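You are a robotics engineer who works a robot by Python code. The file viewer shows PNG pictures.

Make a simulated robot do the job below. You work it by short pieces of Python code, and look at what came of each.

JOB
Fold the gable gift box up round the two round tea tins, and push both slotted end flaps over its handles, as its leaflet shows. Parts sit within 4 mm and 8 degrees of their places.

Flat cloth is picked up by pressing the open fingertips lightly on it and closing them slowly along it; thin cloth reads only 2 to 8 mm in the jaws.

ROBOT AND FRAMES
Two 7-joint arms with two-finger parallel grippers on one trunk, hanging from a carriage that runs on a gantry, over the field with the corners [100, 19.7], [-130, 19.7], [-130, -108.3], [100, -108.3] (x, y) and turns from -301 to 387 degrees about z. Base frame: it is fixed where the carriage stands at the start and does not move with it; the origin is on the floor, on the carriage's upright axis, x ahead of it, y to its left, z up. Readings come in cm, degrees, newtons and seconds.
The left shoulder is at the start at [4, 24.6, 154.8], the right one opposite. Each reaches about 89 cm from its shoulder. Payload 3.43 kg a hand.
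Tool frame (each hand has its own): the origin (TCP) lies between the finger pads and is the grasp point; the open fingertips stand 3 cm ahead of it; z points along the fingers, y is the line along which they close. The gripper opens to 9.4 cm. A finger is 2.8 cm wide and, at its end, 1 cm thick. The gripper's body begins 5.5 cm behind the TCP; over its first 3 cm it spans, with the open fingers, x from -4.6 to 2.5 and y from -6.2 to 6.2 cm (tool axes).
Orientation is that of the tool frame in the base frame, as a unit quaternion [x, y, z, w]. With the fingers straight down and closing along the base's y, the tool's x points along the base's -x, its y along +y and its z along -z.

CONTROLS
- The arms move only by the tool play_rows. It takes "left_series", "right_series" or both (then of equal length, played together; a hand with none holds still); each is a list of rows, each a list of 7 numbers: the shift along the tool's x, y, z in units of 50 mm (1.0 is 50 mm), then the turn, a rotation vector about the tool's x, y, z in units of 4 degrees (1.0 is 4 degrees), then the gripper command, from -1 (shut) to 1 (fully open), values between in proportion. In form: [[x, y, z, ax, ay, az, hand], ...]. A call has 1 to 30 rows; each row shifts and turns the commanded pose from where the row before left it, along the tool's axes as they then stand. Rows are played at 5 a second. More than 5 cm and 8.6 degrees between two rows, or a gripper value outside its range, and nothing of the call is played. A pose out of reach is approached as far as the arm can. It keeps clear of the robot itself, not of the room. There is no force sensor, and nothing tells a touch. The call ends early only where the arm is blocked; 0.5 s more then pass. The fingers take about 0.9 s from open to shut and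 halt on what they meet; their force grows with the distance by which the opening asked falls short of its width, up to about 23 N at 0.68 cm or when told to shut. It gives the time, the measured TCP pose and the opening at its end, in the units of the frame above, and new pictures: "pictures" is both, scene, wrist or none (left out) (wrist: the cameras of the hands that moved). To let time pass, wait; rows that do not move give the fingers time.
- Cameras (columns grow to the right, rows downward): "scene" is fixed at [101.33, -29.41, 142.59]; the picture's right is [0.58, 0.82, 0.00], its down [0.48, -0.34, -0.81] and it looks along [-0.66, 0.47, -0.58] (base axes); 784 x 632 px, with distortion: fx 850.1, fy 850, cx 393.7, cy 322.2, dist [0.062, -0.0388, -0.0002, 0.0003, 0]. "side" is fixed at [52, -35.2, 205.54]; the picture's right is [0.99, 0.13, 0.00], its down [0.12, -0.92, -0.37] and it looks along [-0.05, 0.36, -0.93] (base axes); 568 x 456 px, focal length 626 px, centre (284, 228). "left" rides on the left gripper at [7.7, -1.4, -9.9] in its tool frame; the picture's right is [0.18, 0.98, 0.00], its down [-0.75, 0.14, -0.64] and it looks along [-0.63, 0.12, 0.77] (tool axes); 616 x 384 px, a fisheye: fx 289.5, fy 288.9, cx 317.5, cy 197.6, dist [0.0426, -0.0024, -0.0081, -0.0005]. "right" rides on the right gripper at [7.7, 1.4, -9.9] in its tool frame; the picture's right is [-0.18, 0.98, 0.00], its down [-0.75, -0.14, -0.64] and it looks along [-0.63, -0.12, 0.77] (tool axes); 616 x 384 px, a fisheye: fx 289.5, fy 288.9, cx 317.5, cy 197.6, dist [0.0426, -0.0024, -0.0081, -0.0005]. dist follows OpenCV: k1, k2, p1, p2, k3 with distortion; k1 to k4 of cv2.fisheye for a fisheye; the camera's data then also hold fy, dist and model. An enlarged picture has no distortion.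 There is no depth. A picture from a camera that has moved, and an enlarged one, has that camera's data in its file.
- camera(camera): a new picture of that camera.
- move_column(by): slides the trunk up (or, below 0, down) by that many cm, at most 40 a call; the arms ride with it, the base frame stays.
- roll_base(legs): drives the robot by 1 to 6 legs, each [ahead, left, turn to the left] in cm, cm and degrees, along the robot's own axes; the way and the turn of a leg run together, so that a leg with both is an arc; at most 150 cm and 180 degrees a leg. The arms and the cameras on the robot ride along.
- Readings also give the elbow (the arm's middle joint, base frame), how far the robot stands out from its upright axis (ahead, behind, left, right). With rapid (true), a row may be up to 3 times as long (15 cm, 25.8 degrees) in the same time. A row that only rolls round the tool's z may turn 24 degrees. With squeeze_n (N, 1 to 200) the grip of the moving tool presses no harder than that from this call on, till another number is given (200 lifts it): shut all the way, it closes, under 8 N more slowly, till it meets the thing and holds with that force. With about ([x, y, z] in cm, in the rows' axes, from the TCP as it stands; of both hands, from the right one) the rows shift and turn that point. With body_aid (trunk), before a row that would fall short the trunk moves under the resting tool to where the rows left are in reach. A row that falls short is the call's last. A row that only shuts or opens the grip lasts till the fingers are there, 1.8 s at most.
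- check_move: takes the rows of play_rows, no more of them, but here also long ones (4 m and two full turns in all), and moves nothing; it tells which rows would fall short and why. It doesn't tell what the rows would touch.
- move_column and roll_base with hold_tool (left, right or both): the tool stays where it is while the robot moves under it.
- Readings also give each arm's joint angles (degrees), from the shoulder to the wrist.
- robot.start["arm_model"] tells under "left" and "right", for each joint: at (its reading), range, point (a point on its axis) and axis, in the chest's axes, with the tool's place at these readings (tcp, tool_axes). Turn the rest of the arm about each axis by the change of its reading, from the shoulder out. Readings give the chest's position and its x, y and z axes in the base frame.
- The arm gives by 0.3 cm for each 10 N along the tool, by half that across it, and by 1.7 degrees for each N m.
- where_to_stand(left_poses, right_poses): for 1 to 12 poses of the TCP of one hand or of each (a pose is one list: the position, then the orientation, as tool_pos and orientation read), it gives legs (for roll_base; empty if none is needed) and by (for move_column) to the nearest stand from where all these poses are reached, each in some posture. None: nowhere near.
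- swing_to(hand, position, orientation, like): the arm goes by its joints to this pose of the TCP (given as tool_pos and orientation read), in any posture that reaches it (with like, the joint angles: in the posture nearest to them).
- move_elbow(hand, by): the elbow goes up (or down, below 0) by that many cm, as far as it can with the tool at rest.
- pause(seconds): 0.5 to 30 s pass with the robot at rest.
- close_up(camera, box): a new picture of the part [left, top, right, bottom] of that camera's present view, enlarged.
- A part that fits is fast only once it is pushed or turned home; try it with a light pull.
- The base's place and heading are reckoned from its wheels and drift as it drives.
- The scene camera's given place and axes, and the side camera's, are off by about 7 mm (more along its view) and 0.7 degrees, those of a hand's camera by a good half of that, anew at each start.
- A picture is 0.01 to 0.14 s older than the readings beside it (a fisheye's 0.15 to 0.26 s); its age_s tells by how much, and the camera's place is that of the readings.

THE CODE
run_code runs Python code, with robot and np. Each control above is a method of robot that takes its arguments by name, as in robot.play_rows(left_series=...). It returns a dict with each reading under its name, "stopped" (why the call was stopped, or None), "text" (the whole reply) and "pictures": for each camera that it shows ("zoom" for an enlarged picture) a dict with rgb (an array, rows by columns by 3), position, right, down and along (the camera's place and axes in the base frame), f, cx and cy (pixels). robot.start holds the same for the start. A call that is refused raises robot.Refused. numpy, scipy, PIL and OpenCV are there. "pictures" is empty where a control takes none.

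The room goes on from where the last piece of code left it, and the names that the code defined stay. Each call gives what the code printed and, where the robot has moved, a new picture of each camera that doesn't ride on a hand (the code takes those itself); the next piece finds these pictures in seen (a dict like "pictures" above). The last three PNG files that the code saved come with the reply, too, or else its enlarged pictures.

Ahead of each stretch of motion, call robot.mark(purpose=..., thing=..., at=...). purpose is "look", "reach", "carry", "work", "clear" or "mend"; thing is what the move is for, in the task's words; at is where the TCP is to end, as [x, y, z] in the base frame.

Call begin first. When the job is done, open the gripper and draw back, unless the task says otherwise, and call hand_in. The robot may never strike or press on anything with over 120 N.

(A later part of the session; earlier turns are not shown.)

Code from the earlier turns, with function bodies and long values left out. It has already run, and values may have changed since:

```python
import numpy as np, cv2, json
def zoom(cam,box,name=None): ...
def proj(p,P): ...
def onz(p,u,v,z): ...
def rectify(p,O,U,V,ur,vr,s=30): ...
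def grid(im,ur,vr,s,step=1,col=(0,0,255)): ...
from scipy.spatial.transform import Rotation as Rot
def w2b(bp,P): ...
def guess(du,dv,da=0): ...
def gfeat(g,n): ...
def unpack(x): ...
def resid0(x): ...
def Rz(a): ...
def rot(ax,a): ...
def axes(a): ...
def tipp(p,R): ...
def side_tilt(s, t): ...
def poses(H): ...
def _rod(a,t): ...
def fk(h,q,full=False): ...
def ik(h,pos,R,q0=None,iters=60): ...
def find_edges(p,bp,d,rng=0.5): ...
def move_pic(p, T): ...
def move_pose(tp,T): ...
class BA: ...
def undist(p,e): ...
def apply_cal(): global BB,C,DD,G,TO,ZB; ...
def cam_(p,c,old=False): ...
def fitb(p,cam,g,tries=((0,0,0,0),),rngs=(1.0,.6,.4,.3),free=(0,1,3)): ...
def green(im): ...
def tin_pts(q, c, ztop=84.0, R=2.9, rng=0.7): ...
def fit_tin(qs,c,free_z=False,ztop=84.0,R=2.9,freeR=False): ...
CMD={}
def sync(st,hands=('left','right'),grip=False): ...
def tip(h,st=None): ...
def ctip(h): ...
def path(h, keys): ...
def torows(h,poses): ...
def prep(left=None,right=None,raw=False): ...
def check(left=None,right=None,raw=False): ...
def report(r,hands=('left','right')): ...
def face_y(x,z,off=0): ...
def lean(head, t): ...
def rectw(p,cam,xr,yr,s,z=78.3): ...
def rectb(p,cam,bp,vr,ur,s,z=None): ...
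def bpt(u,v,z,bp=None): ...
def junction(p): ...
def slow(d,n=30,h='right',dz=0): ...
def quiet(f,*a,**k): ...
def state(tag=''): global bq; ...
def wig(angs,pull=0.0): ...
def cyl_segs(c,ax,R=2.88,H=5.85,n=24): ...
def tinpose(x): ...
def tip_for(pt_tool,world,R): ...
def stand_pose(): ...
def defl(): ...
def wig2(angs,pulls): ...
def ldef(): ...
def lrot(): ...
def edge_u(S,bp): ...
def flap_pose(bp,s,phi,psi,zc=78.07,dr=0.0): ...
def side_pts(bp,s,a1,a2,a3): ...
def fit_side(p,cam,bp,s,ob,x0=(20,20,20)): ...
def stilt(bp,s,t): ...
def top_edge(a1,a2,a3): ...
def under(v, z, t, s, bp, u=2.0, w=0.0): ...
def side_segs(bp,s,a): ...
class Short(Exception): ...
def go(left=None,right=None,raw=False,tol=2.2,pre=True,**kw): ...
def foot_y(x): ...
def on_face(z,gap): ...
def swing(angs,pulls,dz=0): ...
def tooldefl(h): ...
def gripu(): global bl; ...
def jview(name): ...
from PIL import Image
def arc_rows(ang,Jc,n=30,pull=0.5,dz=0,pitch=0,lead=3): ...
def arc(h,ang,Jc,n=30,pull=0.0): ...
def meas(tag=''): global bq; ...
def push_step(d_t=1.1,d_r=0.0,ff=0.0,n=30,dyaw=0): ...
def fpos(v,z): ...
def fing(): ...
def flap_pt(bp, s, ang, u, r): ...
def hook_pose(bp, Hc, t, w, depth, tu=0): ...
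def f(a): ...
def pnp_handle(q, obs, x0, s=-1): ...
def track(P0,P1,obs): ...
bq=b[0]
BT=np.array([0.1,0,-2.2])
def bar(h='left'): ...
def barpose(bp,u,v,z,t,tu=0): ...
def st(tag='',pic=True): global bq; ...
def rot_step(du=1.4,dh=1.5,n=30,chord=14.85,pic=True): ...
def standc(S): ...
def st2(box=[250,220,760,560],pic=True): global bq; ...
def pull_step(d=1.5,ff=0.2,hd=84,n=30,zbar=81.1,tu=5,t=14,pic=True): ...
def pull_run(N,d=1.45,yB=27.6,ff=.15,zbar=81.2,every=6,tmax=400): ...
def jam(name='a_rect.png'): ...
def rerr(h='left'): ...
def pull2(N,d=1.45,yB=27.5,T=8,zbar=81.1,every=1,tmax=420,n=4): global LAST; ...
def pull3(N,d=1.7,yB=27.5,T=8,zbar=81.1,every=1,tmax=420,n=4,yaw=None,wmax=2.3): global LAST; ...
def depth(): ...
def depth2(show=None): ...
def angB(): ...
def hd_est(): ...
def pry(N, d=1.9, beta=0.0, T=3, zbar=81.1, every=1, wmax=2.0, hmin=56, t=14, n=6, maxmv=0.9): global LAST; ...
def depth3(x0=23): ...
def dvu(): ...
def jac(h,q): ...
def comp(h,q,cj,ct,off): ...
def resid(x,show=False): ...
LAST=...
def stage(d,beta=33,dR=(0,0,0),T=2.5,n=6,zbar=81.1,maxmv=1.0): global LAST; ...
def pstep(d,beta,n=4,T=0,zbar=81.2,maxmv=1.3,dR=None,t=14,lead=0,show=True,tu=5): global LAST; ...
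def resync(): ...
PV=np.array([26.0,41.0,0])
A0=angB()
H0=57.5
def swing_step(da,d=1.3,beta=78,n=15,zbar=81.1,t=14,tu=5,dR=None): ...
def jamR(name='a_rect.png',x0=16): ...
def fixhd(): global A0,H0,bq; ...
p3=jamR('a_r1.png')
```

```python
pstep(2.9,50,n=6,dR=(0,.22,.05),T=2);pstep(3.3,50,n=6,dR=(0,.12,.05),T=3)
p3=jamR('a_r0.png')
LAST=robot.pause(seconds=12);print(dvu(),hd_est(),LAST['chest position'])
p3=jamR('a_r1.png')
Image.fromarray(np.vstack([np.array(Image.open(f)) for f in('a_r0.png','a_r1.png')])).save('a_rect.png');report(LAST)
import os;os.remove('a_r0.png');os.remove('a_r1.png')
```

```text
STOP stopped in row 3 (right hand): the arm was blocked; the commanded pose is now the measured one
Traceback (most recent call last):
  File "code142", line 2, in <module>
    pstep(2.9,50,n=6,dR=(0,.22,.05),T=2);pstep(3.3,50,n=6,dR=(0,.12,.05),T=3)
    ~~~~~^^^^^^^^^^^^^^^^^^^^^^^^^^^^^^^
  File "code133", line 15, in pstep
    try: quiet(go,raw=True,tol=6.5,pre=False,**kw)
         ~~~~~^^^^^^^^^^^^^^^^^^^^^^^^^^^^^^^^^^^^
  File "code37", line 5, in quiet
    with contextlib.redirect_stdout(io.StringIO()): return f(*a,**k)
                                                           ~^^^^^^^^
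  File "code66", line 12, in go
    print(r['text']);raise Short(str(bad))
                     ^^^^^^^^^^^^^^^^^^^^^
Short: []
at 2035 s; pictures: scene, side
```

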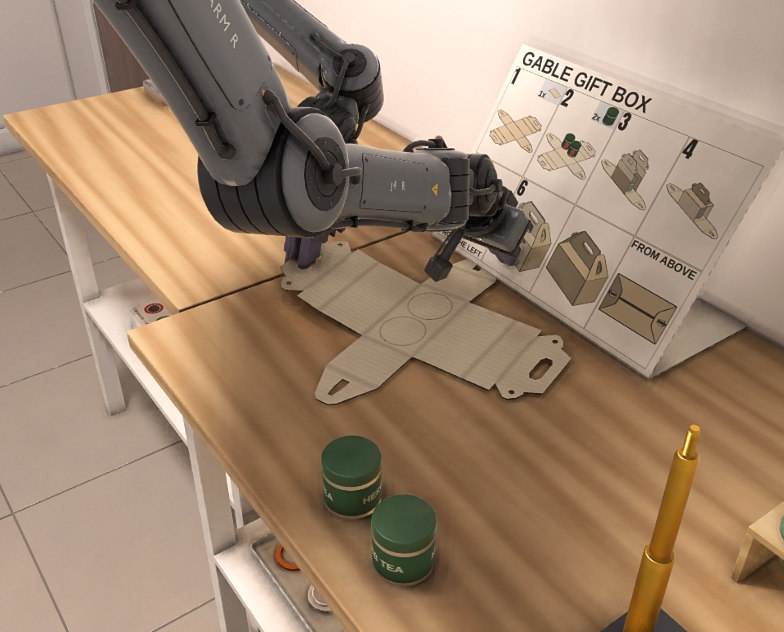

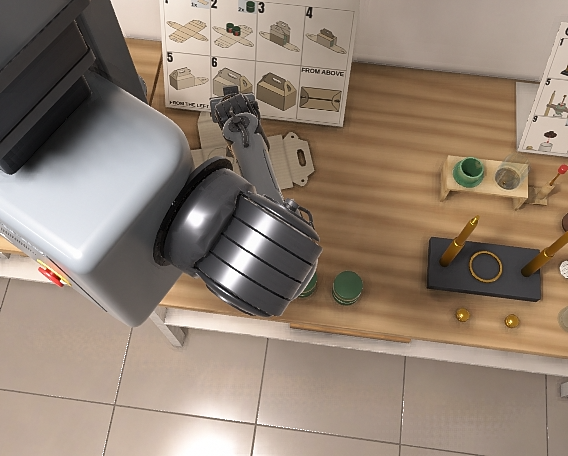

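```python
resync()
def jr(x0=16):
    p3=robot.camera(camera='right')['pictures']['right'];q=cam_(p3,'right')
    return grid(rectify(q,[0,0,78.45],[1,0,0],[0,1,0],(x0,x0+18),(37,43),50),(x0,x0+18),(37,43),50)
pstep(1.0,55,n=5,dR=(.4,.9,-.1));pstep(1.9,62,n=5,dR=(.3,.3,0),T=1,lead=1);pstep(2.5,58,n=5,T=2,lead=1)
ims=[jr()]
for d in (2.9,3.3):
    if np.linalg.norm(ctip('right')-tip('right'))>2.15: break
    pstep(d,52,n=5,T=5)
ims.append(jr())
LAST=robot.pause(seconds=12);print(dvu(),hd_est(),LAST['chest position'],ctip('right')-tip('right'));ims.append(jr())
Image.fromarray(np.vstack(ims)).save('a_rect.png')
```

```text
t 2037.9 hd 107.6 r 25.89 defl [ 0.7   0.94 -0.09] rot 2.4 0.8 w 1.31 R [28.92 42.95] [0.33 0.85]
t 2040.3 hd 108.7 r 26.00 defl [ 1.11  1.24 -0.27] rot 2.6 1.6 w 1.32 R [28.88 42.96] [0.66 1.14]
t 2043.5 hd 109.6 r 26.25 defl [ 1.39  1.65 -0.4 ] rot 3.1 1.9 w 1.34 R [28.65 42.78] [0.89 1.33]
t 2050.2 hd 110.0 r 26.77 defl [ 1.52  1.83 -0.41] rot 3.7 2.6 w 1.33 R [28.47 42.41] [1.07 1.69]
t 2056.3 hd 110.2 r 27.15 defl [ 1.79  2.3  -0.46] rot 4.4 3.7 w 1.31 R [27.85 42.1 ] [1.7  2.01]
[ 1.92  2.44 -0.49] 110.11337991402087 [22.68, -7.12, 144.73] [ 1.68  2.21 -0.27]
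at 2069 s; pictures: scene, side, a_rect.png
```

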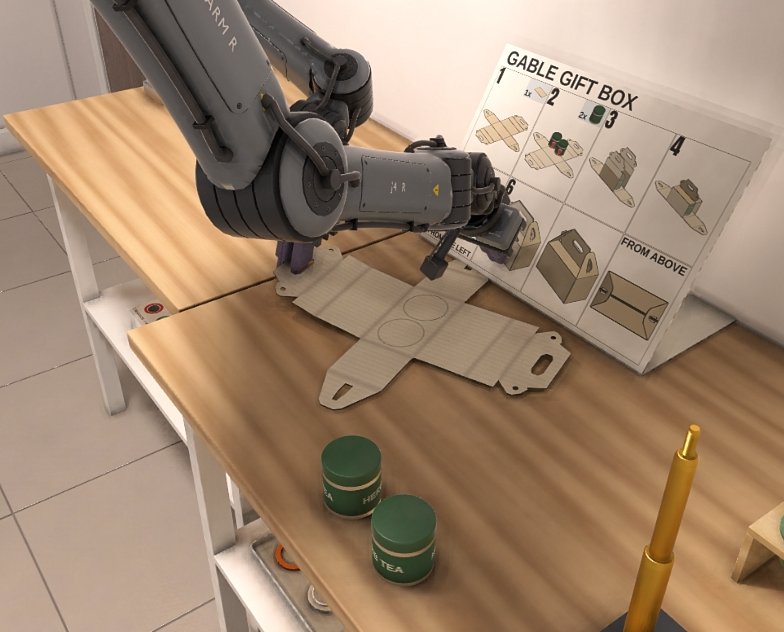

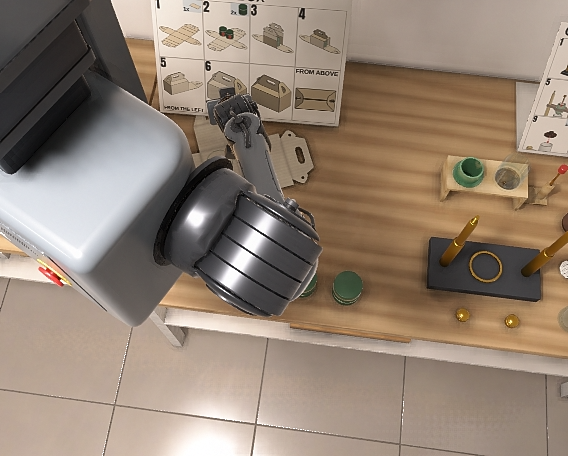

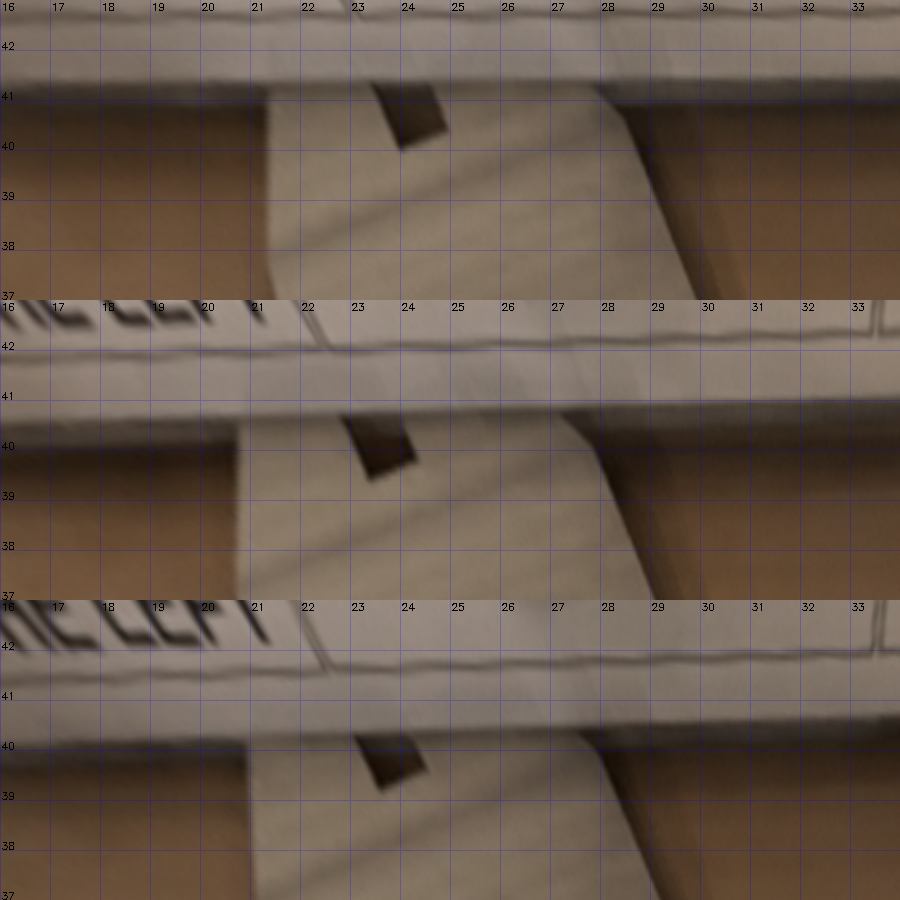

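```python
Rj=zoom('right',[320,0,500,120],'a_right.png')
S=zoom('scene',[400,215,520,305],'a_scene.png')
S2=zoom('scene',[600,290,760,390],'a_2.png')
print(ctip('right')-tip('right'),dvu())
```

```text
[ 1.68  2.21 -0.27] [ 1.92  2.44 -0.49]
at 2072 s; pictures: a_right.png, a_scene.png, a_2.png
```

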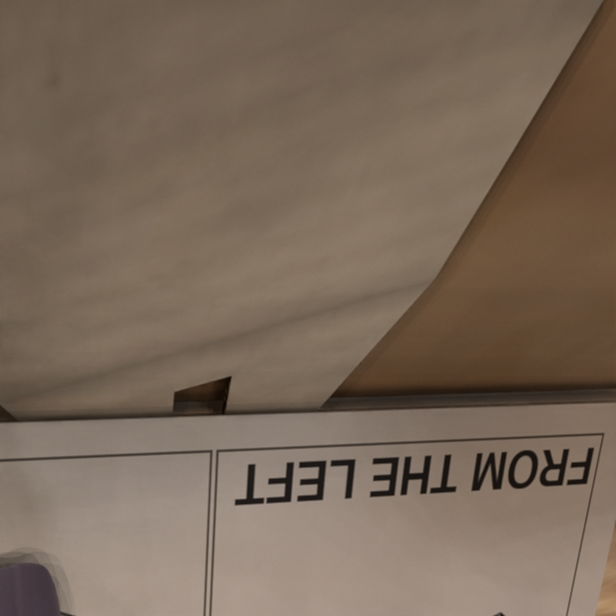

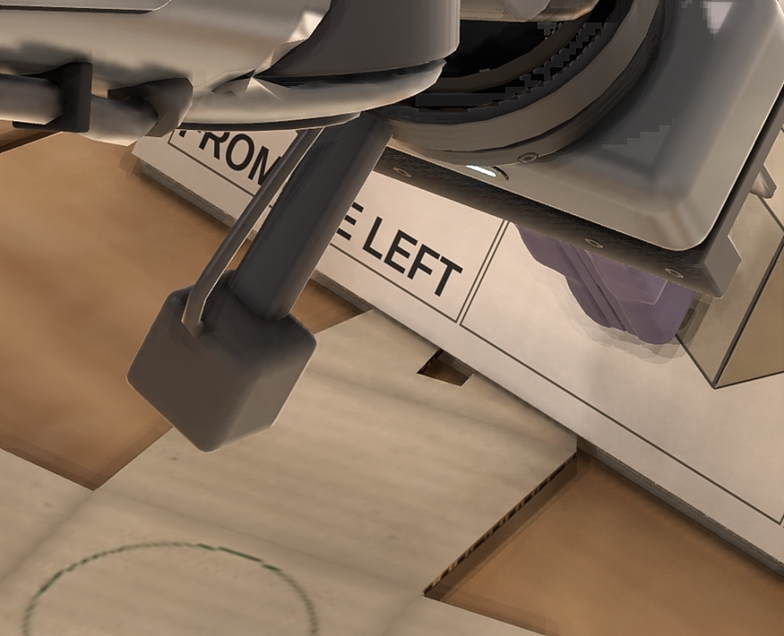

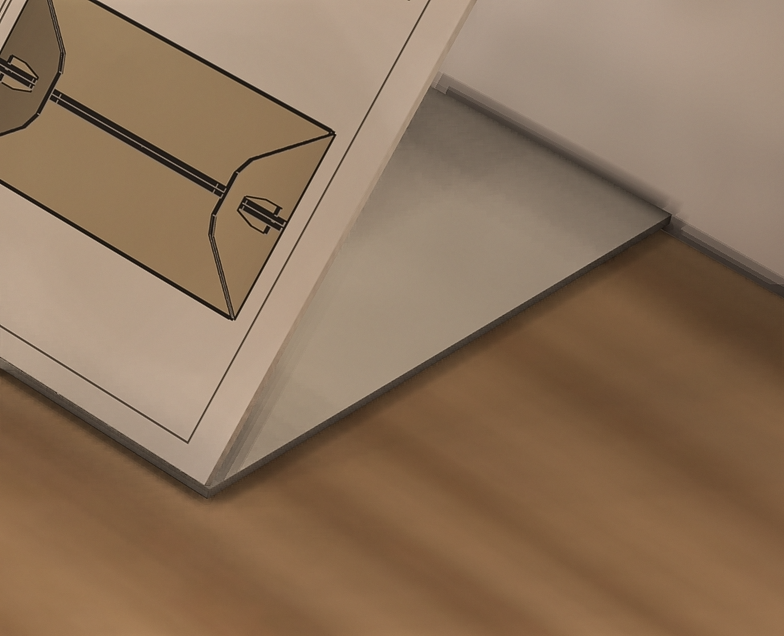

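```python
def js(x0=16,y0=35):
    Pj=np.ravel(proj(cam_(seen['scene'],'scene'),np.array([x0+8,y0+5,78.5])))
    Z=zoom('scene',[int(Pj[0]-60),int(Pj[1]-45),int(Pj[0]+60),int(Pj[1]+45)])
    return grid(rectify(cam_(Z,'scene'),[0,0,78.45],[1,0,0],[0,1,0],(x0,x0+15),(y0,y0+7),60),(x0,x0+15),(y0,y0+7),60)
ims=[js()]
try:
    for d in (3.6,4.1):
        pstep(d,52,n=6,T=2)
    LAST=robot.pause(seconds=8);print(dvu(),hd_est(),ctip('right')-tip('right'))
except Short: pass
ims.append(js())
Image.fromarray(np.vstack(ims)).save('a_rect.png')
```

```text
t 2077.4 hd 110.3 r 27.22 defl [ 2.1   2.6  -0.42] rot 5.0 3.9 w 1.29 R [27.65 41.73] [1.89 2.37]
t 2080.9 hd 110.6 r 27.61 defl [ 2.31  2.91 -0.37] rot 5.4 4.3 w 1.3 R [27.48 41.54] [2.07 2.56]
[ 2.31  2.94 -0.29] 110.53189551713888 [ 1.95  2.56 -0.13]
at 2089 s; pictures: scene, side, a_rect.png
```

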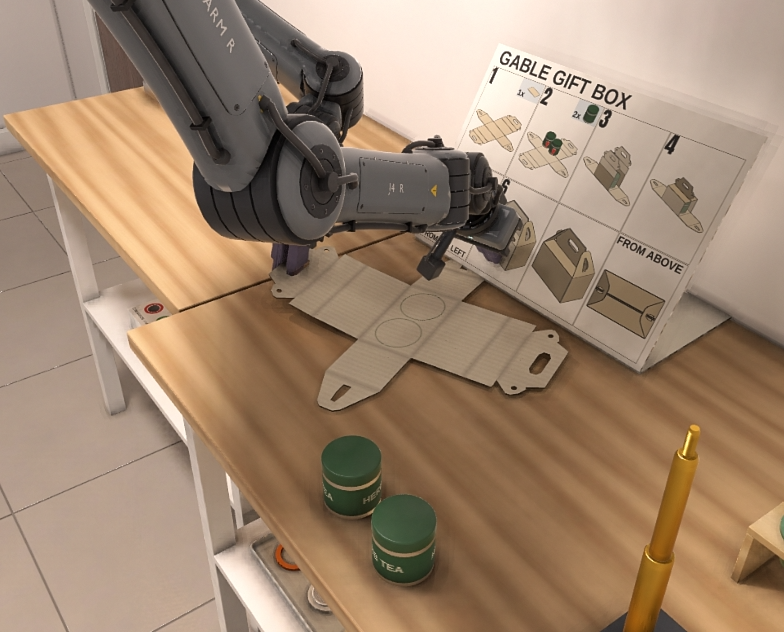

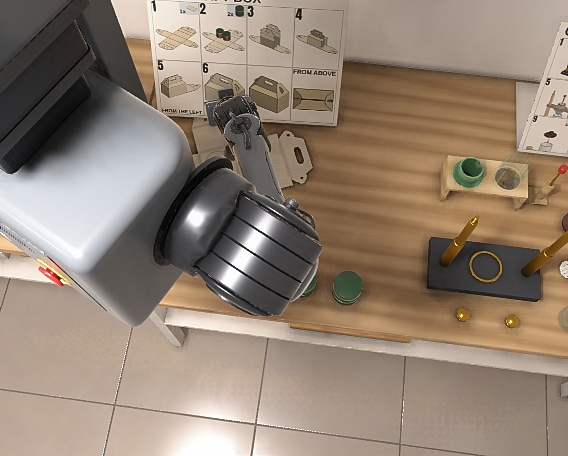

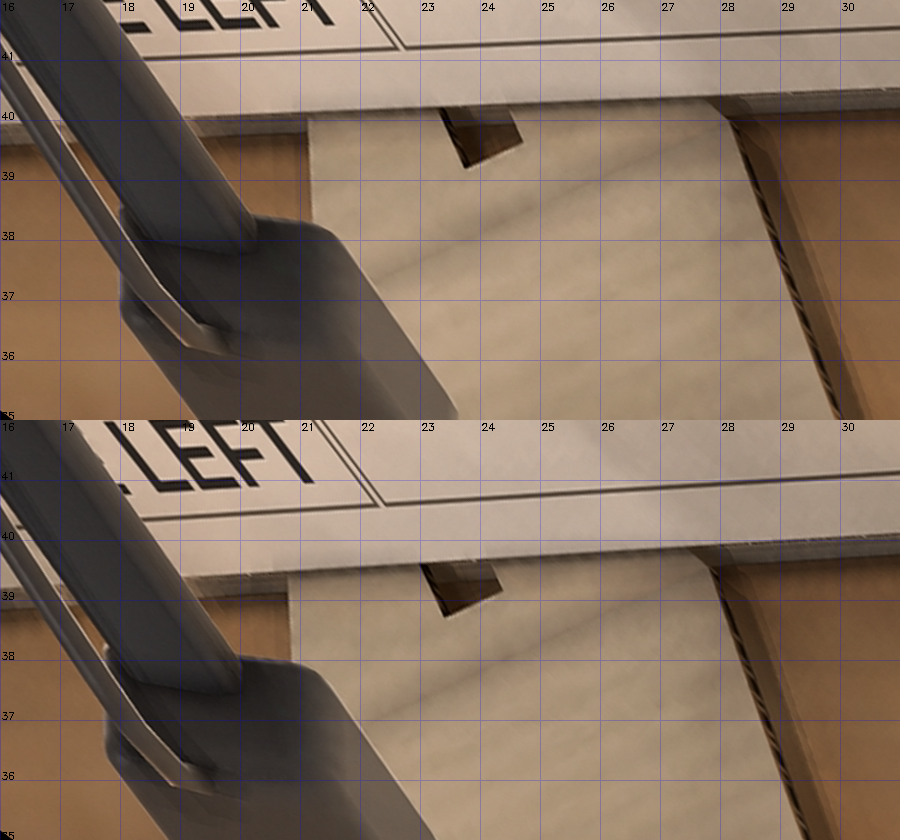

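```python
PV=np.array([23.8,40.3,0]);A0=angB();H0=112.0
robot.mark(purpose="mend",thing="left handle of the wedged blank, drawing its tip out of the stand",at=[4,24,82])
try:
    for k in range(4):
        swing_step(-3.8,d=3.0 if k<2 else 2.6,beta=40,n=12)
except Short: pass
Image.fromarray(js(15)).save('a_rect.png')
```

```text
t 2091.8 hd 106.9 r 25.67 defl [ 2.03  2.57 -0.62] w 1.24 R [27.4  41.98 82.26] [ 2.14  2.12 -0.25] ch [22.72, -7.11]
t 2094.5 hd 101.1 r 25.83 defl [ 1.51  2.57 -0.66] w 1.25 R [27.59 42.19 82.31] [ 1.96  1.91 -0.3 ] ch [22.72, -7.05]
t 2097.2 hd 95.3 r 26.02 defl [ 1.17  2.28 -0.66] w 1.27 R [27.48 42.08 82.38] [ 2.06  2.02 -0.37] ch [22.64, -7.06]
t 2100.1 hd 89.1 r 26.41 defl [ 0.9   2.32 -0.82] w 1.28 R [27.17 41.81 82.48] [ 2.37  2.29 -0.47] ch [22.65, -7.09]
at 2100 s; pictures: scene, side, a_rect.png
```

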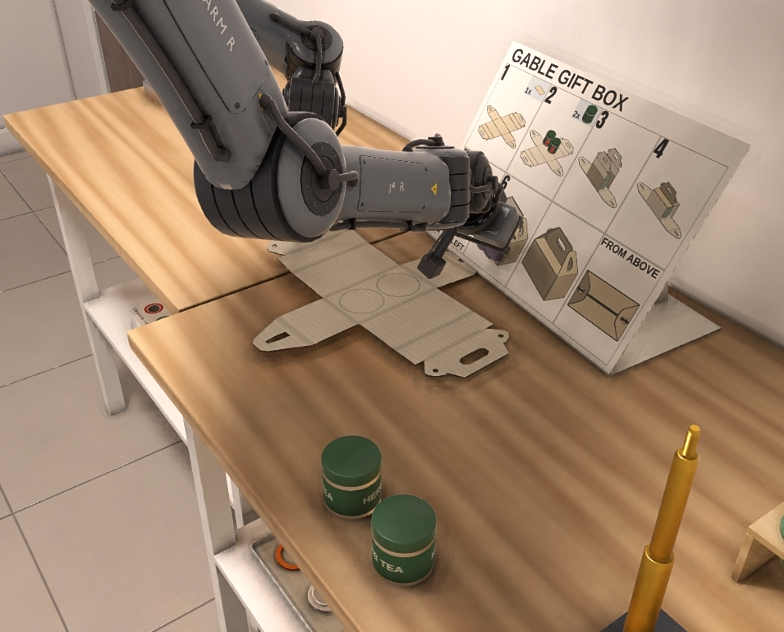

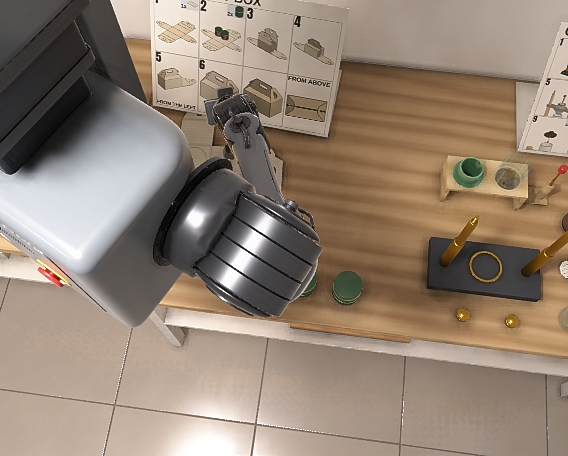

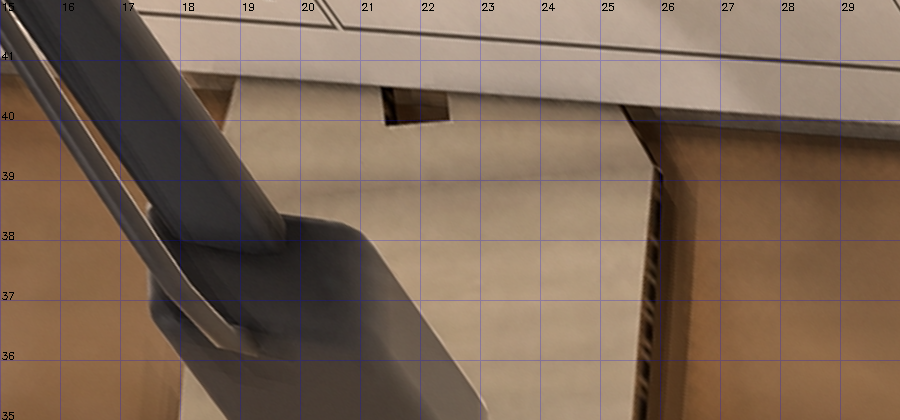

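```python
S2=zoom('scene',[620,255,730,345],'a_2.png')
q=cam_(S2,'scene')
```

```text
at 2102 s; pictures: a_2.png
```

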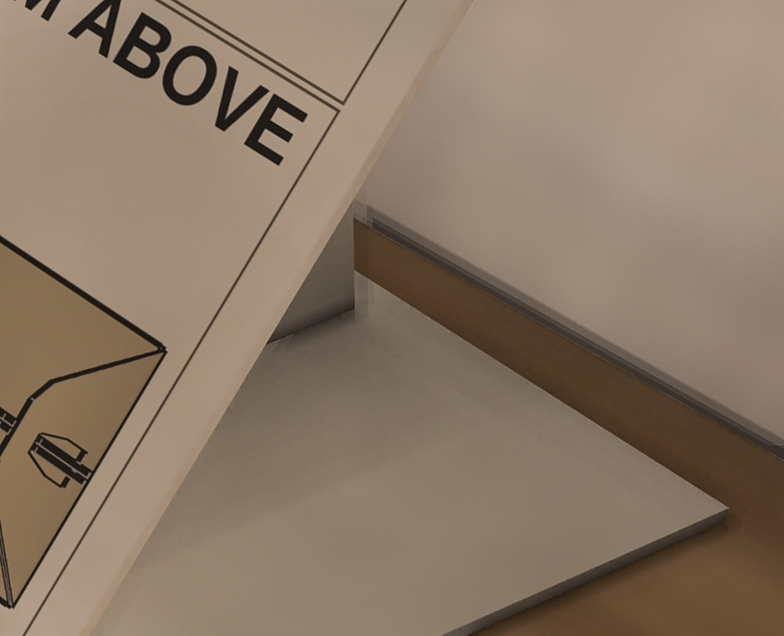

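```python
ims=[js(15)]
LAST=robot.pause(seconds=15);print(dvu(),hd_est(),ctip('right')-tip('right'),tip('left'));ims.append(js(15))
Image.fromarray(np.vstack(ims)).save('a_rect.png');report(LAST)
Lj=zoom('left',[170,40,470,280],'a_left.png')
```

```text
[ 0.86  2.89 -0.83] 88.25719641610897 [ 2.    2.04 -0.47] [ 2.93 24.07 79.15]
t 2119.3 stopped None chest [22.68, -7.01, 144.74]
left tip [ 2.93 24.07 79.15] err [0.9  2.71 0.85] rot err [ 3.63 -0.69  2.62] w 1.27 q [-15.8, 36.6, -22.7, 98.9, -67.0, -67.6, 126.3]
right tip [27.54 42.06 82.48] err [-1.84 -1.96  0.49] rot err [-0.95  1.19  3.5 ] w 0.0 q [17.6, -5.6, -54.3, 56.5, -7.4, -30.1, 17.0]
at 2120 s; pictures: scene, side, a_rect.png, a_left.png
```

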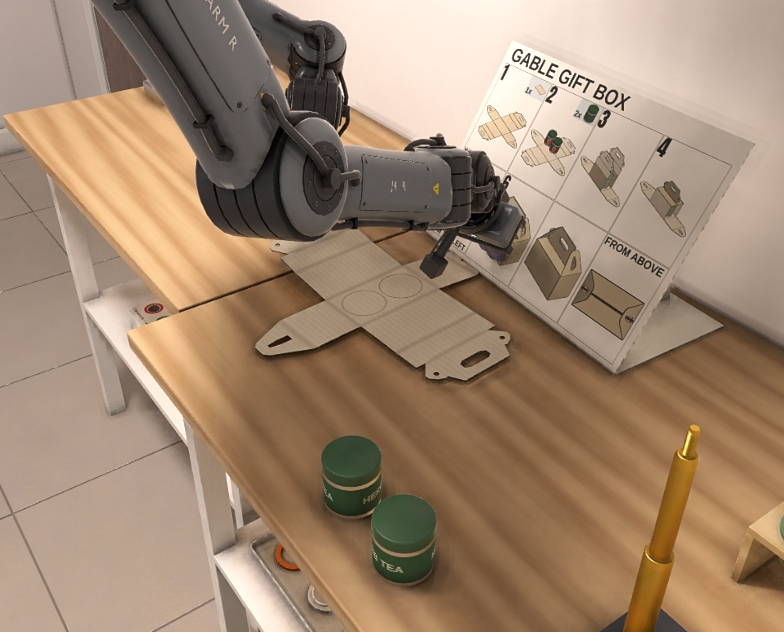

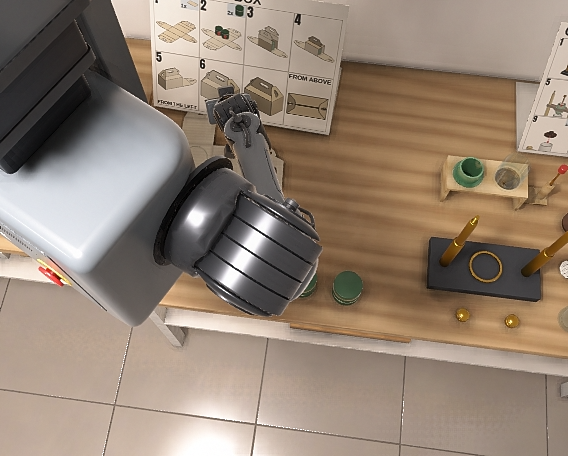

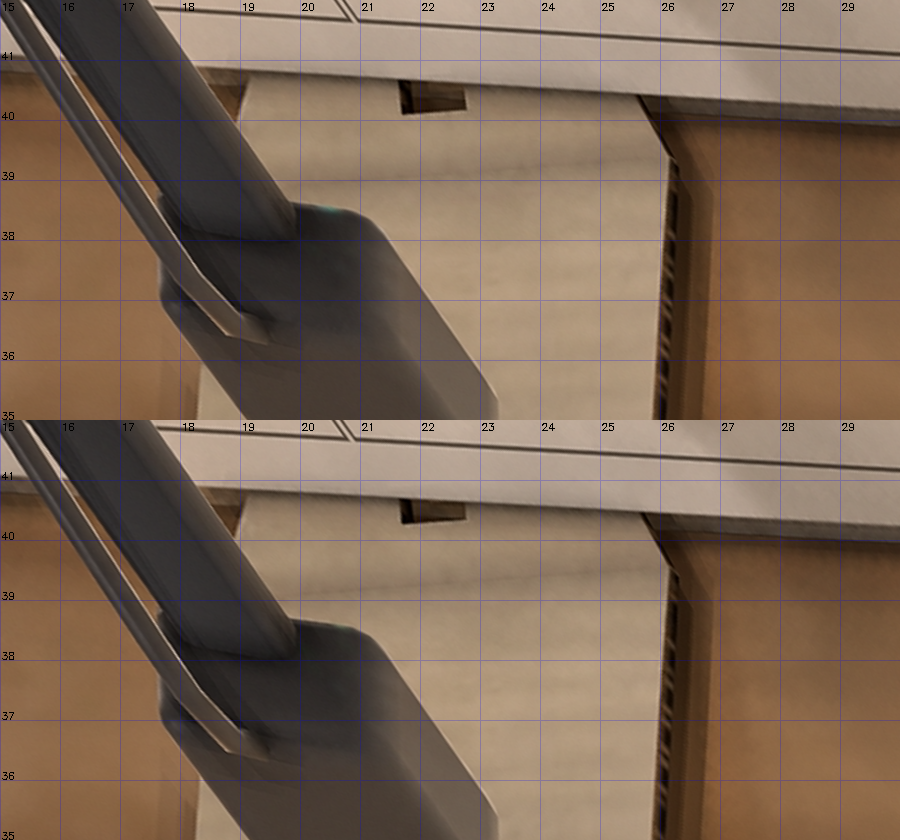

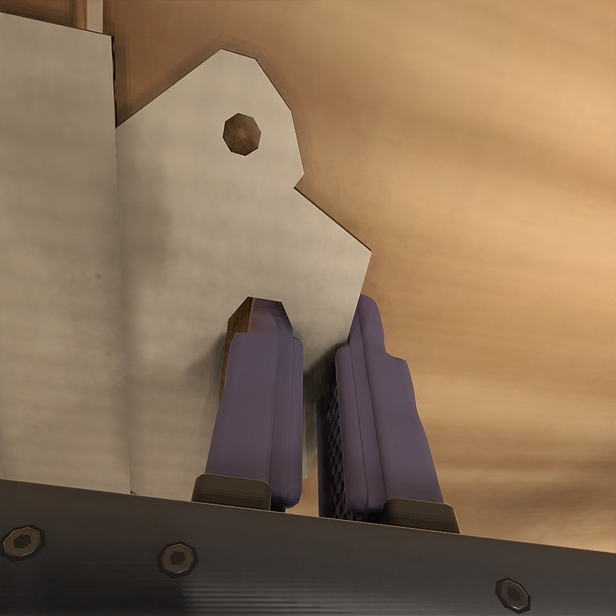

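```python
p,R,w=CMD['left'];e=ctip('left')-tip('left');pr,Rr_,wr=CMD['right']
quiet(go,left=[(p+(-e*[1,1,.6]+[1.2,1.0,0])*(i+1)/8,R,0) for i in range(8)],raw=True,tol=7,pre=False)
print('left resid',ctip('left')-tip('left'),rerr(),'right',tip('right'),ctip('right')-tip('right'))
ims=[js(16)]
sync(LAST,['left']);CMD['left']=(CMD['left'][0],CMD['left'][1],0.0)
Image.fromarray(np.vstack(ims)).save('a_rect.png');print(bar())
```

```text
left resid [-0.38 -2.49 -1.13] [ 3.15 -0.48  2.01] right [28.1  42.16 82.12] [ 1.44  1.95 -0.11]
[ 5.01 27.56 82.09]
at 2124 s; pictures: scene, side, a_rect.png
```

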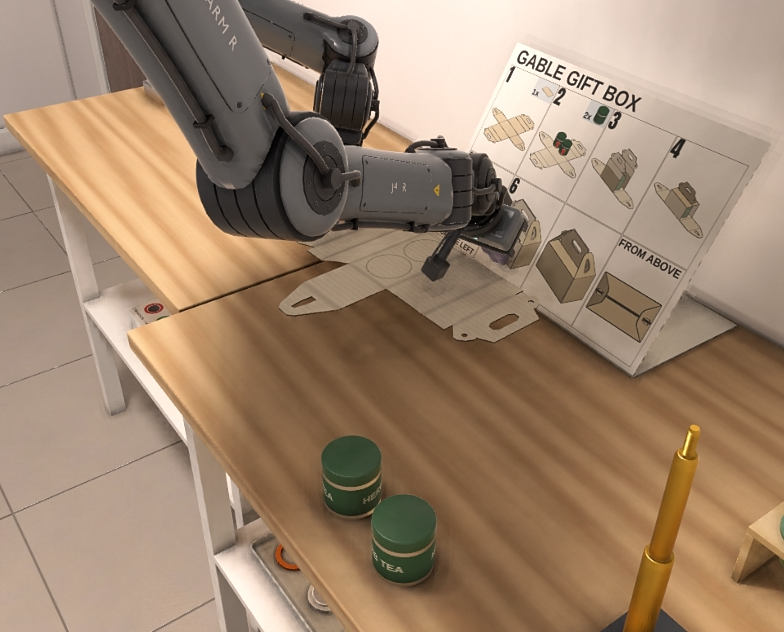

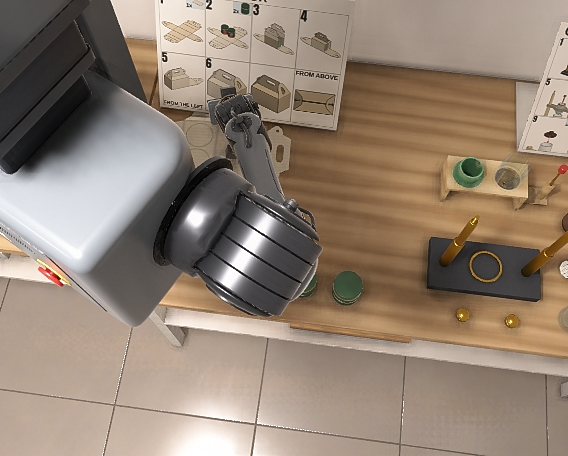

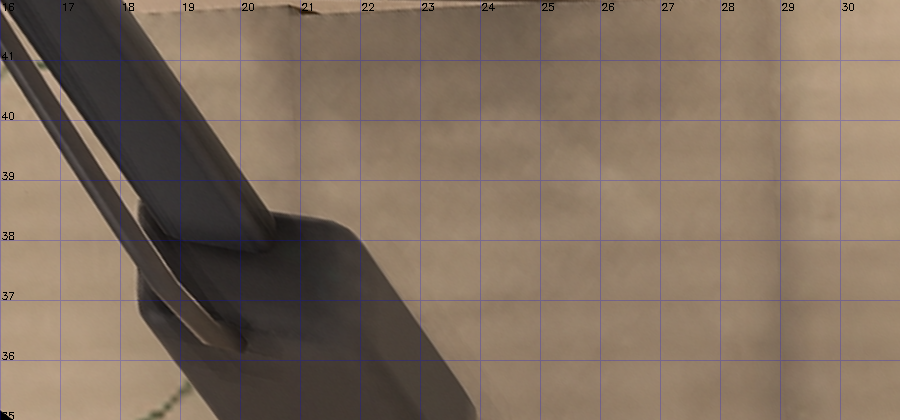

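```python
print(LAST['text'])
S=zoom('scene',[260,190,660,400],'a_scene.png');q=cam_(S,'scene')
qs=cam_(seen['scene'],'scene');print('corner',onz(qs,635,374,78.3),onz(qs,735,327,78.3))
p3=robot.camera(camera='right')['pictures']['right'];Image.fromarray(p3['rgb']).resize((1232,768)).save('a_right.png')
```

```text
time: 2124.3
left_tool_pos: [5.19, 27.7, 82.86]
left_orientation: [0.722, -0.682, -0.068, 0.096]
left_gripper_width: 1.27
left_joint angles: [-10.0, 32.1, -19.0, 94.2, -77.2, -69.7, 128.7]
left_elbow: [-13.72, 13.81, 115.47]
right_tool_pos: [28.85, 40.36, 84.4]
right_orientation: [0.765, -0.543, -0.293, -0.183]
right_gripper_width: 0.0
right_joint angles: [17.7, -5.6, -54.2, 56.0, -6.8, -30.2, 17.0]
right_elbow: [46.83, -1.74, 113.62]
left joints allow a turn about the tool's z of: [340.0, -220.0]
trunk travel left (down, up): [-68.2, 9.9]
robot x, y, heading: [22.92, -7.4, 63.1]
stands out: [47.8, 9.4, 49.7, 31.0]
chest position: [22.66, -7.04, 144.74]
chest axes: [[0.4548, 0.8906, -0.0003], [-0.8906, 0.4548, 0.0], [0.0001, 0.0002, 1.0]]
corner [53.85 40.96 78.3 ] [54.74 58.83 78.3 ]
at 2127 s; pictures: a_scene.png, a_right.png
```

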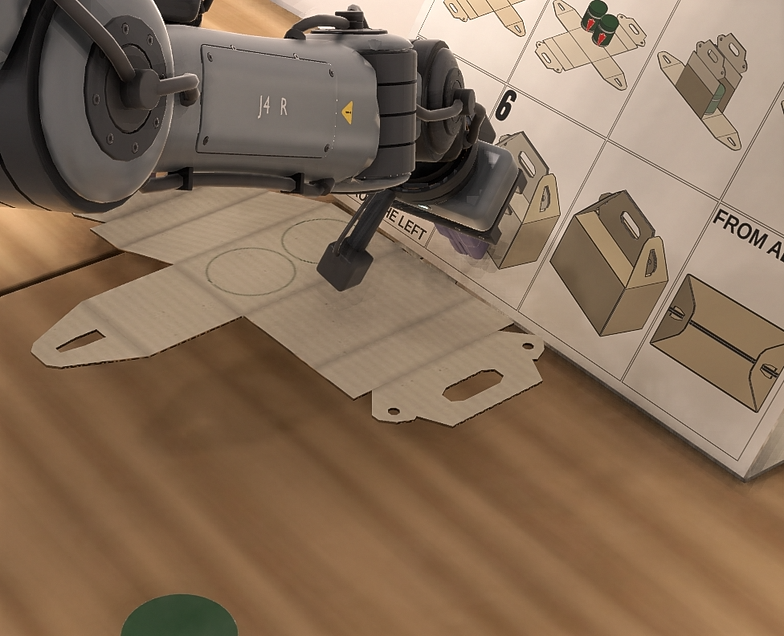

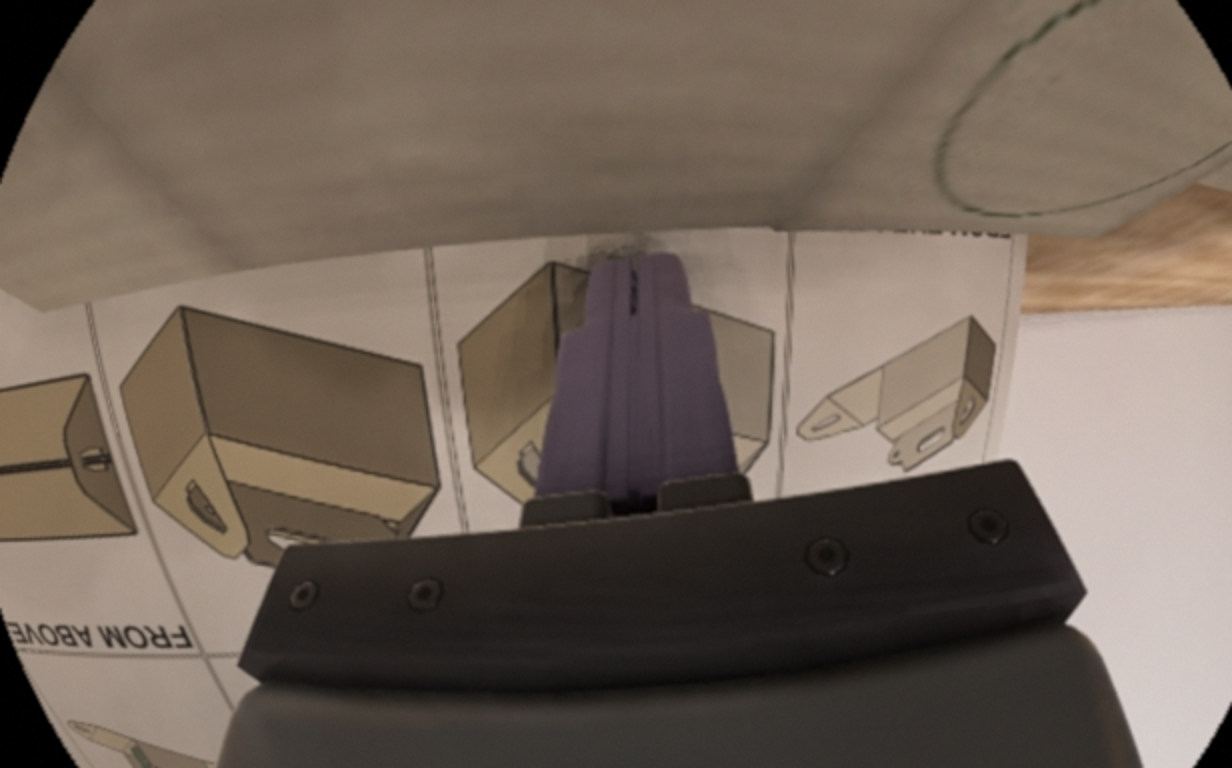

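```python
def wait(T):
    global LAST
    LAST=robot.pause(seconds=T)
    if LAST['stopped'] or 'blocked' in LAST['text']: print('PAUSE STOP',LAST['stopped']);raise Short('pause')
resync()
robot.mark(purpose="mend",thing="leaflet stand, slid back to its place with the blank",at=[40,41,84])
p,R,w=CMD['left'];Rl=rot(axes(87)[1],-5)@stilt(np.r_[0,0,0,87],-1,14)
B1=np.array([4.1,25.9,81.2]);tr_=tip('right')
go(left=[(10,B1-Rl@BT,Rl,0)],right=[(4,tr_,None,0),(12,[28.2,43.4,81.9],None,0)],tol=2)
Image.fromarray(js(16)).save('a_rect.png');print(LAST['chest position'])
```

```text
t 2130.0 stopped None chest [22.81, -7.27, 144.81]
left tip [ 4.14 26.14 79.14] err [0.57 0.26 0.08] rot err [ 1.02 -0.12  1.2 ] w 1.31 q [-9.6, 34.1, -23.1, 93.5, -74.9, -68.0, 124.4]
right tip [28.15 42.71 82.11] err [-0.04 -0.67  0.22] rot err [-0.15  0.02  0.37] w 0.0 q [18.9, -6.8, -53.8, 53.5, -7.6, -29.4, 16.9]
[22.81, -7.27, 144.81]
at 2130 s; pictures: scene, side, a_rect.png
```

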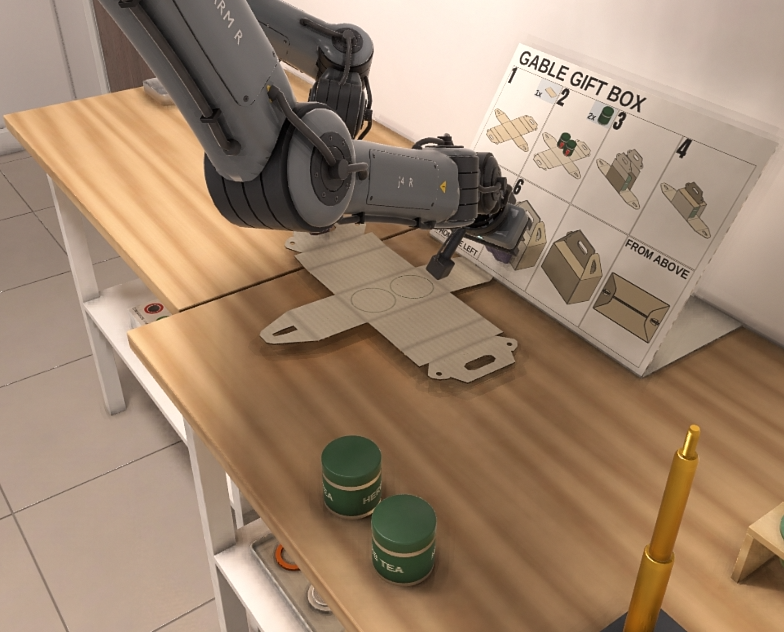

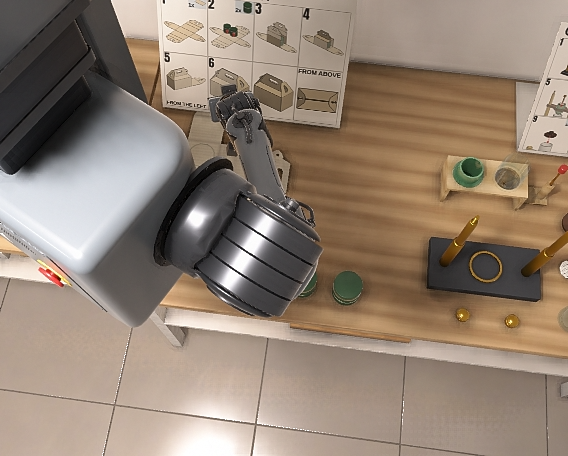

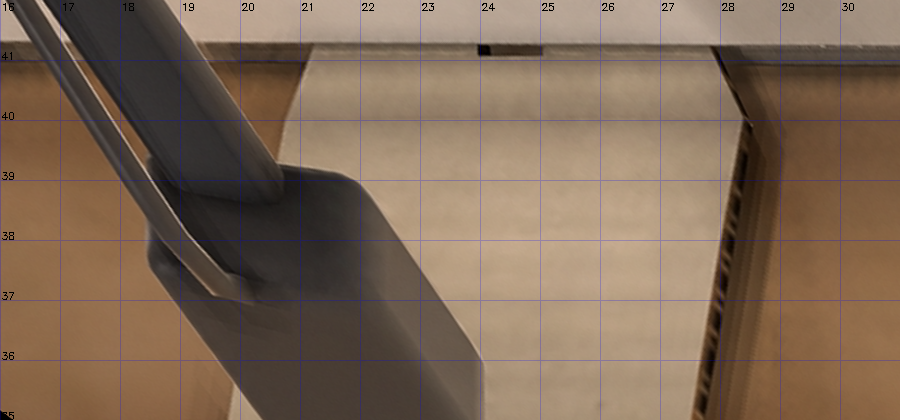

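```python
cl=ctip('left');cr=ctip('right')
go(left=[(3,cl+[.7,.3,0],None,0),(25,cl+[10.4,.3,0],None,0)],right=[(3,cr+[.4,0,0],None,0),(25,cr+[10.7,0,0],None,0)],tol=2.2)
Rr=lean(118,44);t=tip('right')
robot.mark(purpose="mend",thing="leaflet stand, held to the wall while the blank is freed",at=[48.5,41.5,83.8])
go(right=[(3,t+[0,-.7,.4],None,0),(12,[47.3,41.7,82],Rr,0),(16,[47.4,43.3,81.6],Rr,0)],tol=2.2)
Image.fromarray(depth3(25)).save('a_rect.png');print(LAST['chest position'],bar())
```

```text
t 2137.3 stopped None chest [22.65, -7.14, 144.81]
left tip [14.18 26.3  79.15] err [0.2  0.13 0.1 ] rot err [ 0.66 -0.29  1.01] w 1.31 q [-7.7, 12.6, -12.7, 87.5, -71.3, -87.5, 108.9]
right tip [38.32 42.74 82.1 ] err [-0.54 -0.64  0.2 ] rot err [-0.03  0.41  0.76] w 0.0 q [20.7, 2.3, -46.5, 57.3, -18.8, -26.6, 18.4]
t 2140.7 stopped None chest [22.7, -7.15, 144.83]
right tip [47.36 42.78 82.03] err [-0.02 -0.52  0.42] rot err [0.25 0.2  0.31] w 0.0 q [25.9, 9.4, -43.4, 51.4, -29.5, -13.7, 13.6]
[22.7, -7.15, 144.83] [14.85 26.5  81.2 ]
at 2141 s; pictures: scene, side, a_rect.png
```

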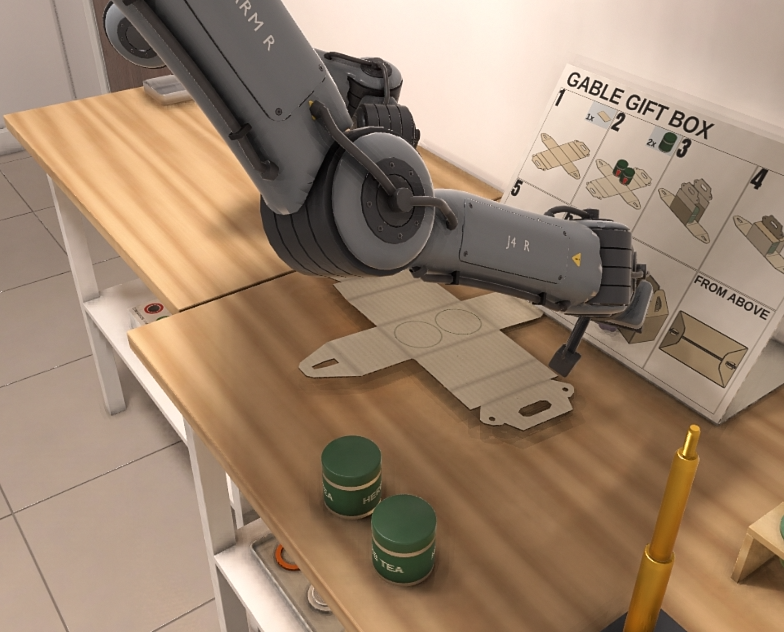

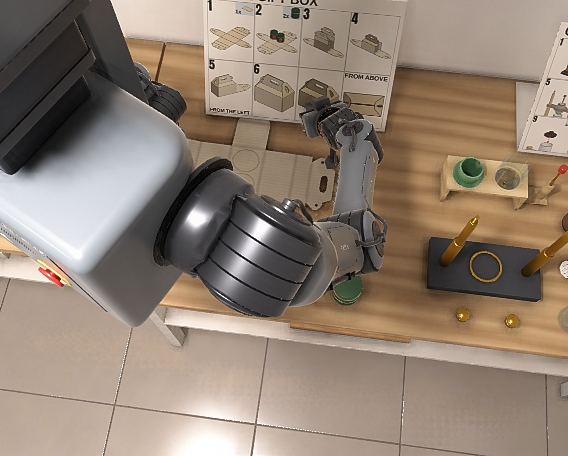

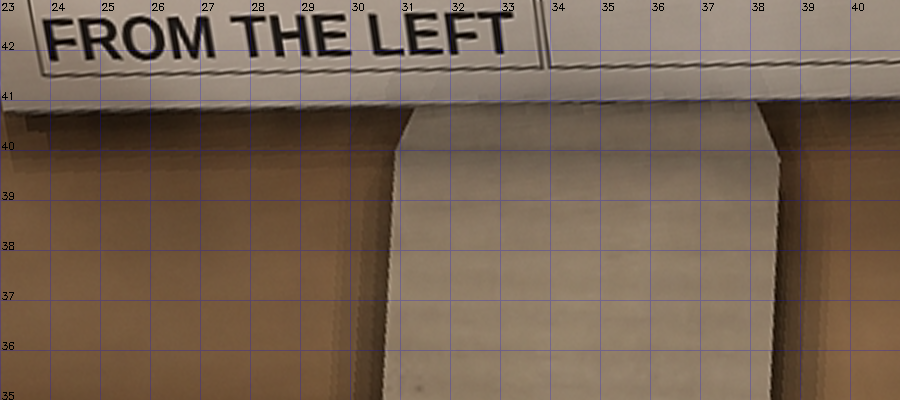

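```python
PV=np.array([34.7,41.2,0]);A0=angB();H0=88.0
def hold_step(d,h_t,T=6,dR=None,n=5,show=True,maxmv=.8,zbar=81.1):
    # radial pull d, steering the heading towards h_t
    h=hd_est();B=bar();dirn=(B-PV-[0,.6,0])*[1,1,0];dirn/=np.linalg.norm(dirn);tang=np.array([-dirn[1],dirn[0],0])
    e=ctip('left')-tip('left');mv=dirn*np.clip(d-e@dirn,-maxmv,maxmv)+tang*np.clip(np.radians(h_t-h)*25*.6,-.7,.7);mv[2]=np.clip(zbar-B[2],-.6,.6)*.5
    p,R0,w=CMD['left'];c0=ctip('left');R1=rot(axes(h)[1],-5)@stilt(np.r_[0,0,0,h-1],-1,14)
    rv=Rot.from_matrix(R1@R0.T).as_rotvec();nr=np.linalg.norm(rv);rv*=(0 if nr<np.radians(.8) else min(1,np.radians(3)/nr));out=[]
    for i in range(n):
        s=(i+1)/n;Rn=Rot.from_rotvec(rv*s).as_matrix()@R0;out.append((c0+R0@BT+mv*s-Rn@BT-3*Rn[:,2],Rn,0.0))
    kw=dict(left=out)
    if dR is not None: pr,Rr_,wr=CMD['right'];kw['right']=[(pr+np.array(dR)*(i+1)/n,Rr_,0.0) for i in range(n)]
    try: quiet(go,raw=True,tol=6.5,**kw)
    except Short as ex: print('STOP',LAST['stopped'],ex);raise
    if T: wait(T)
    e=ctip('left')-tip('left')
    if show: print('t',LAST['time'],'hd %.1f r %.2f'%(hd_est(),np.linalg.norm((bar()-PV)[:2])),'defl r,t %.2f %.2f z %.2f'%(e@dirn,e@tang,e[2]),'rot %.1f %.1f'%(np.linalg.norm(rerr()),np.linalg.norm(rerr('right'))),'w',LAST['left_gripper_width'],'R',tip('right')[:2],(ctip('right')-tip('right')),'ch',LAST['chest position'][:2])
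def d3(x0=27):
    Pj=np.ravel(proj(cam_(seen['side'],'side'),np.array([x0+7,40,78.5])))
    Z=zoom('side',[int(Pj[0]-45),int(Pj[1]-35),int(Pj[0]+45),int(Pj[1]+35)])
    return grid(rectify(cam_(Z,'side'),[0,0,78.45],[1,0,0],[0,1,0],(x0,x0+14),(37.5,42.5),60),(x0,x0+14),(37,42.5),60) if 0 else grid(rectify(cam_(Z,'side'),[0,0,78.45],[1,0,0],[0,1,0],(x0,x0+14),(37,43),55),(x0,x0+14),(37,43),55)
robot.mark(purpose="mend",thing="left handle of the wedged blank, drawing its tip out of the stand",at=[10,30,82])
ims=[]
try:
    hold_step(.8,88,T=0,dR=(.4,.9,0));hold_step(1.6,87,T=1,dR=(.5,.45,0));hold_step(2.2,86,T=3,dR=(.4,.15,0))
    for k in range(3): hold_step(2.5,85,T=8)
    ims.append(d3())
    for k in range(3): hold_step(2.5,82,T=8)
except Short: pass
ims.append(d3());Image.fromarray(np.vstack(ims)).save('a_rect.png')
```

```text
t 2141.9 hd 88.1 r 24.70 defl r,t 0.81 0.02 z -0.04 rot 1.7 1.9 w 1.29 R [47.3  42.87] [ 0.5   1.33 -0.34] ch [22.73, -7.32]
t 2144.2 hd 88.0 r 24.69 defl r,t 1.64 -0.22 z -0.25 rot 2.4 3.3 w 1.32 R [47.18 43.12] [ 1.12  1.53 -0.38] ch [22.71, -7.22]
t 2148.6 hd 87.2 r 25.01 defl r,t 1.90 -0.39 z -0.38 rot 2.6 4.1 w 1.31 R [47.19 43.12] [ 1.51  1.68 -0.38] ch [22.76, -7.05]
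t 2157.9 hd 86.0 r 25.27 defl r,t 2.28 -0.38 z -0.57 rot 2.8 4.2 w 1.32 R [47.11 43.12] [ 1.59  1.68 -0.39] ch [22.77, -7.04]
t 2167.1 hd 85.5 r 25.67 defl r,t 2.09 -0.40 z -0.51 rot 2.8 4.3 w 1.31 R [47.11 43.12] [ 1.59  1.68 -0.4 ] ch [22.76, -7.05]
t 2176.5 hd 85.1 r 25.96 defl r,t 2.22 -0.30 z -0.40 rot 2.7 4.3 w 1.31 R [47.11 43.12] [ 1.59  1.68 -0.4 ] ch [22.76, -7.05]
t 2185.9 hd 83.6 r 26.27 defl r,t 2.21 -0.29 z -0.58 rot 2.4 4.3 w 1.31 R [47.11 43.12] [ 1.59  1.68 -0.41] ch [22.77, -7.05]
t 2195.4 hd 83.3 r 26.68 defl r,t 2.09 -0.50 z -0.55 rot 2.7 4.3 w 1.32 R [47.11 43.12] [ 1.59  1.68 -0.41] ch [22.76, -7.06]
t 2204.5 hd 82.3 r 26.80 defl r,t 2.40 -0.37 z -0.54 rot 2.7 4.5 w 1.31 R [47.04 43.01] [ 1.66  1.79 -0.38] ch [22.78, -7.06]
at 2205 s; pictures: scene, side, a_rect.png
```

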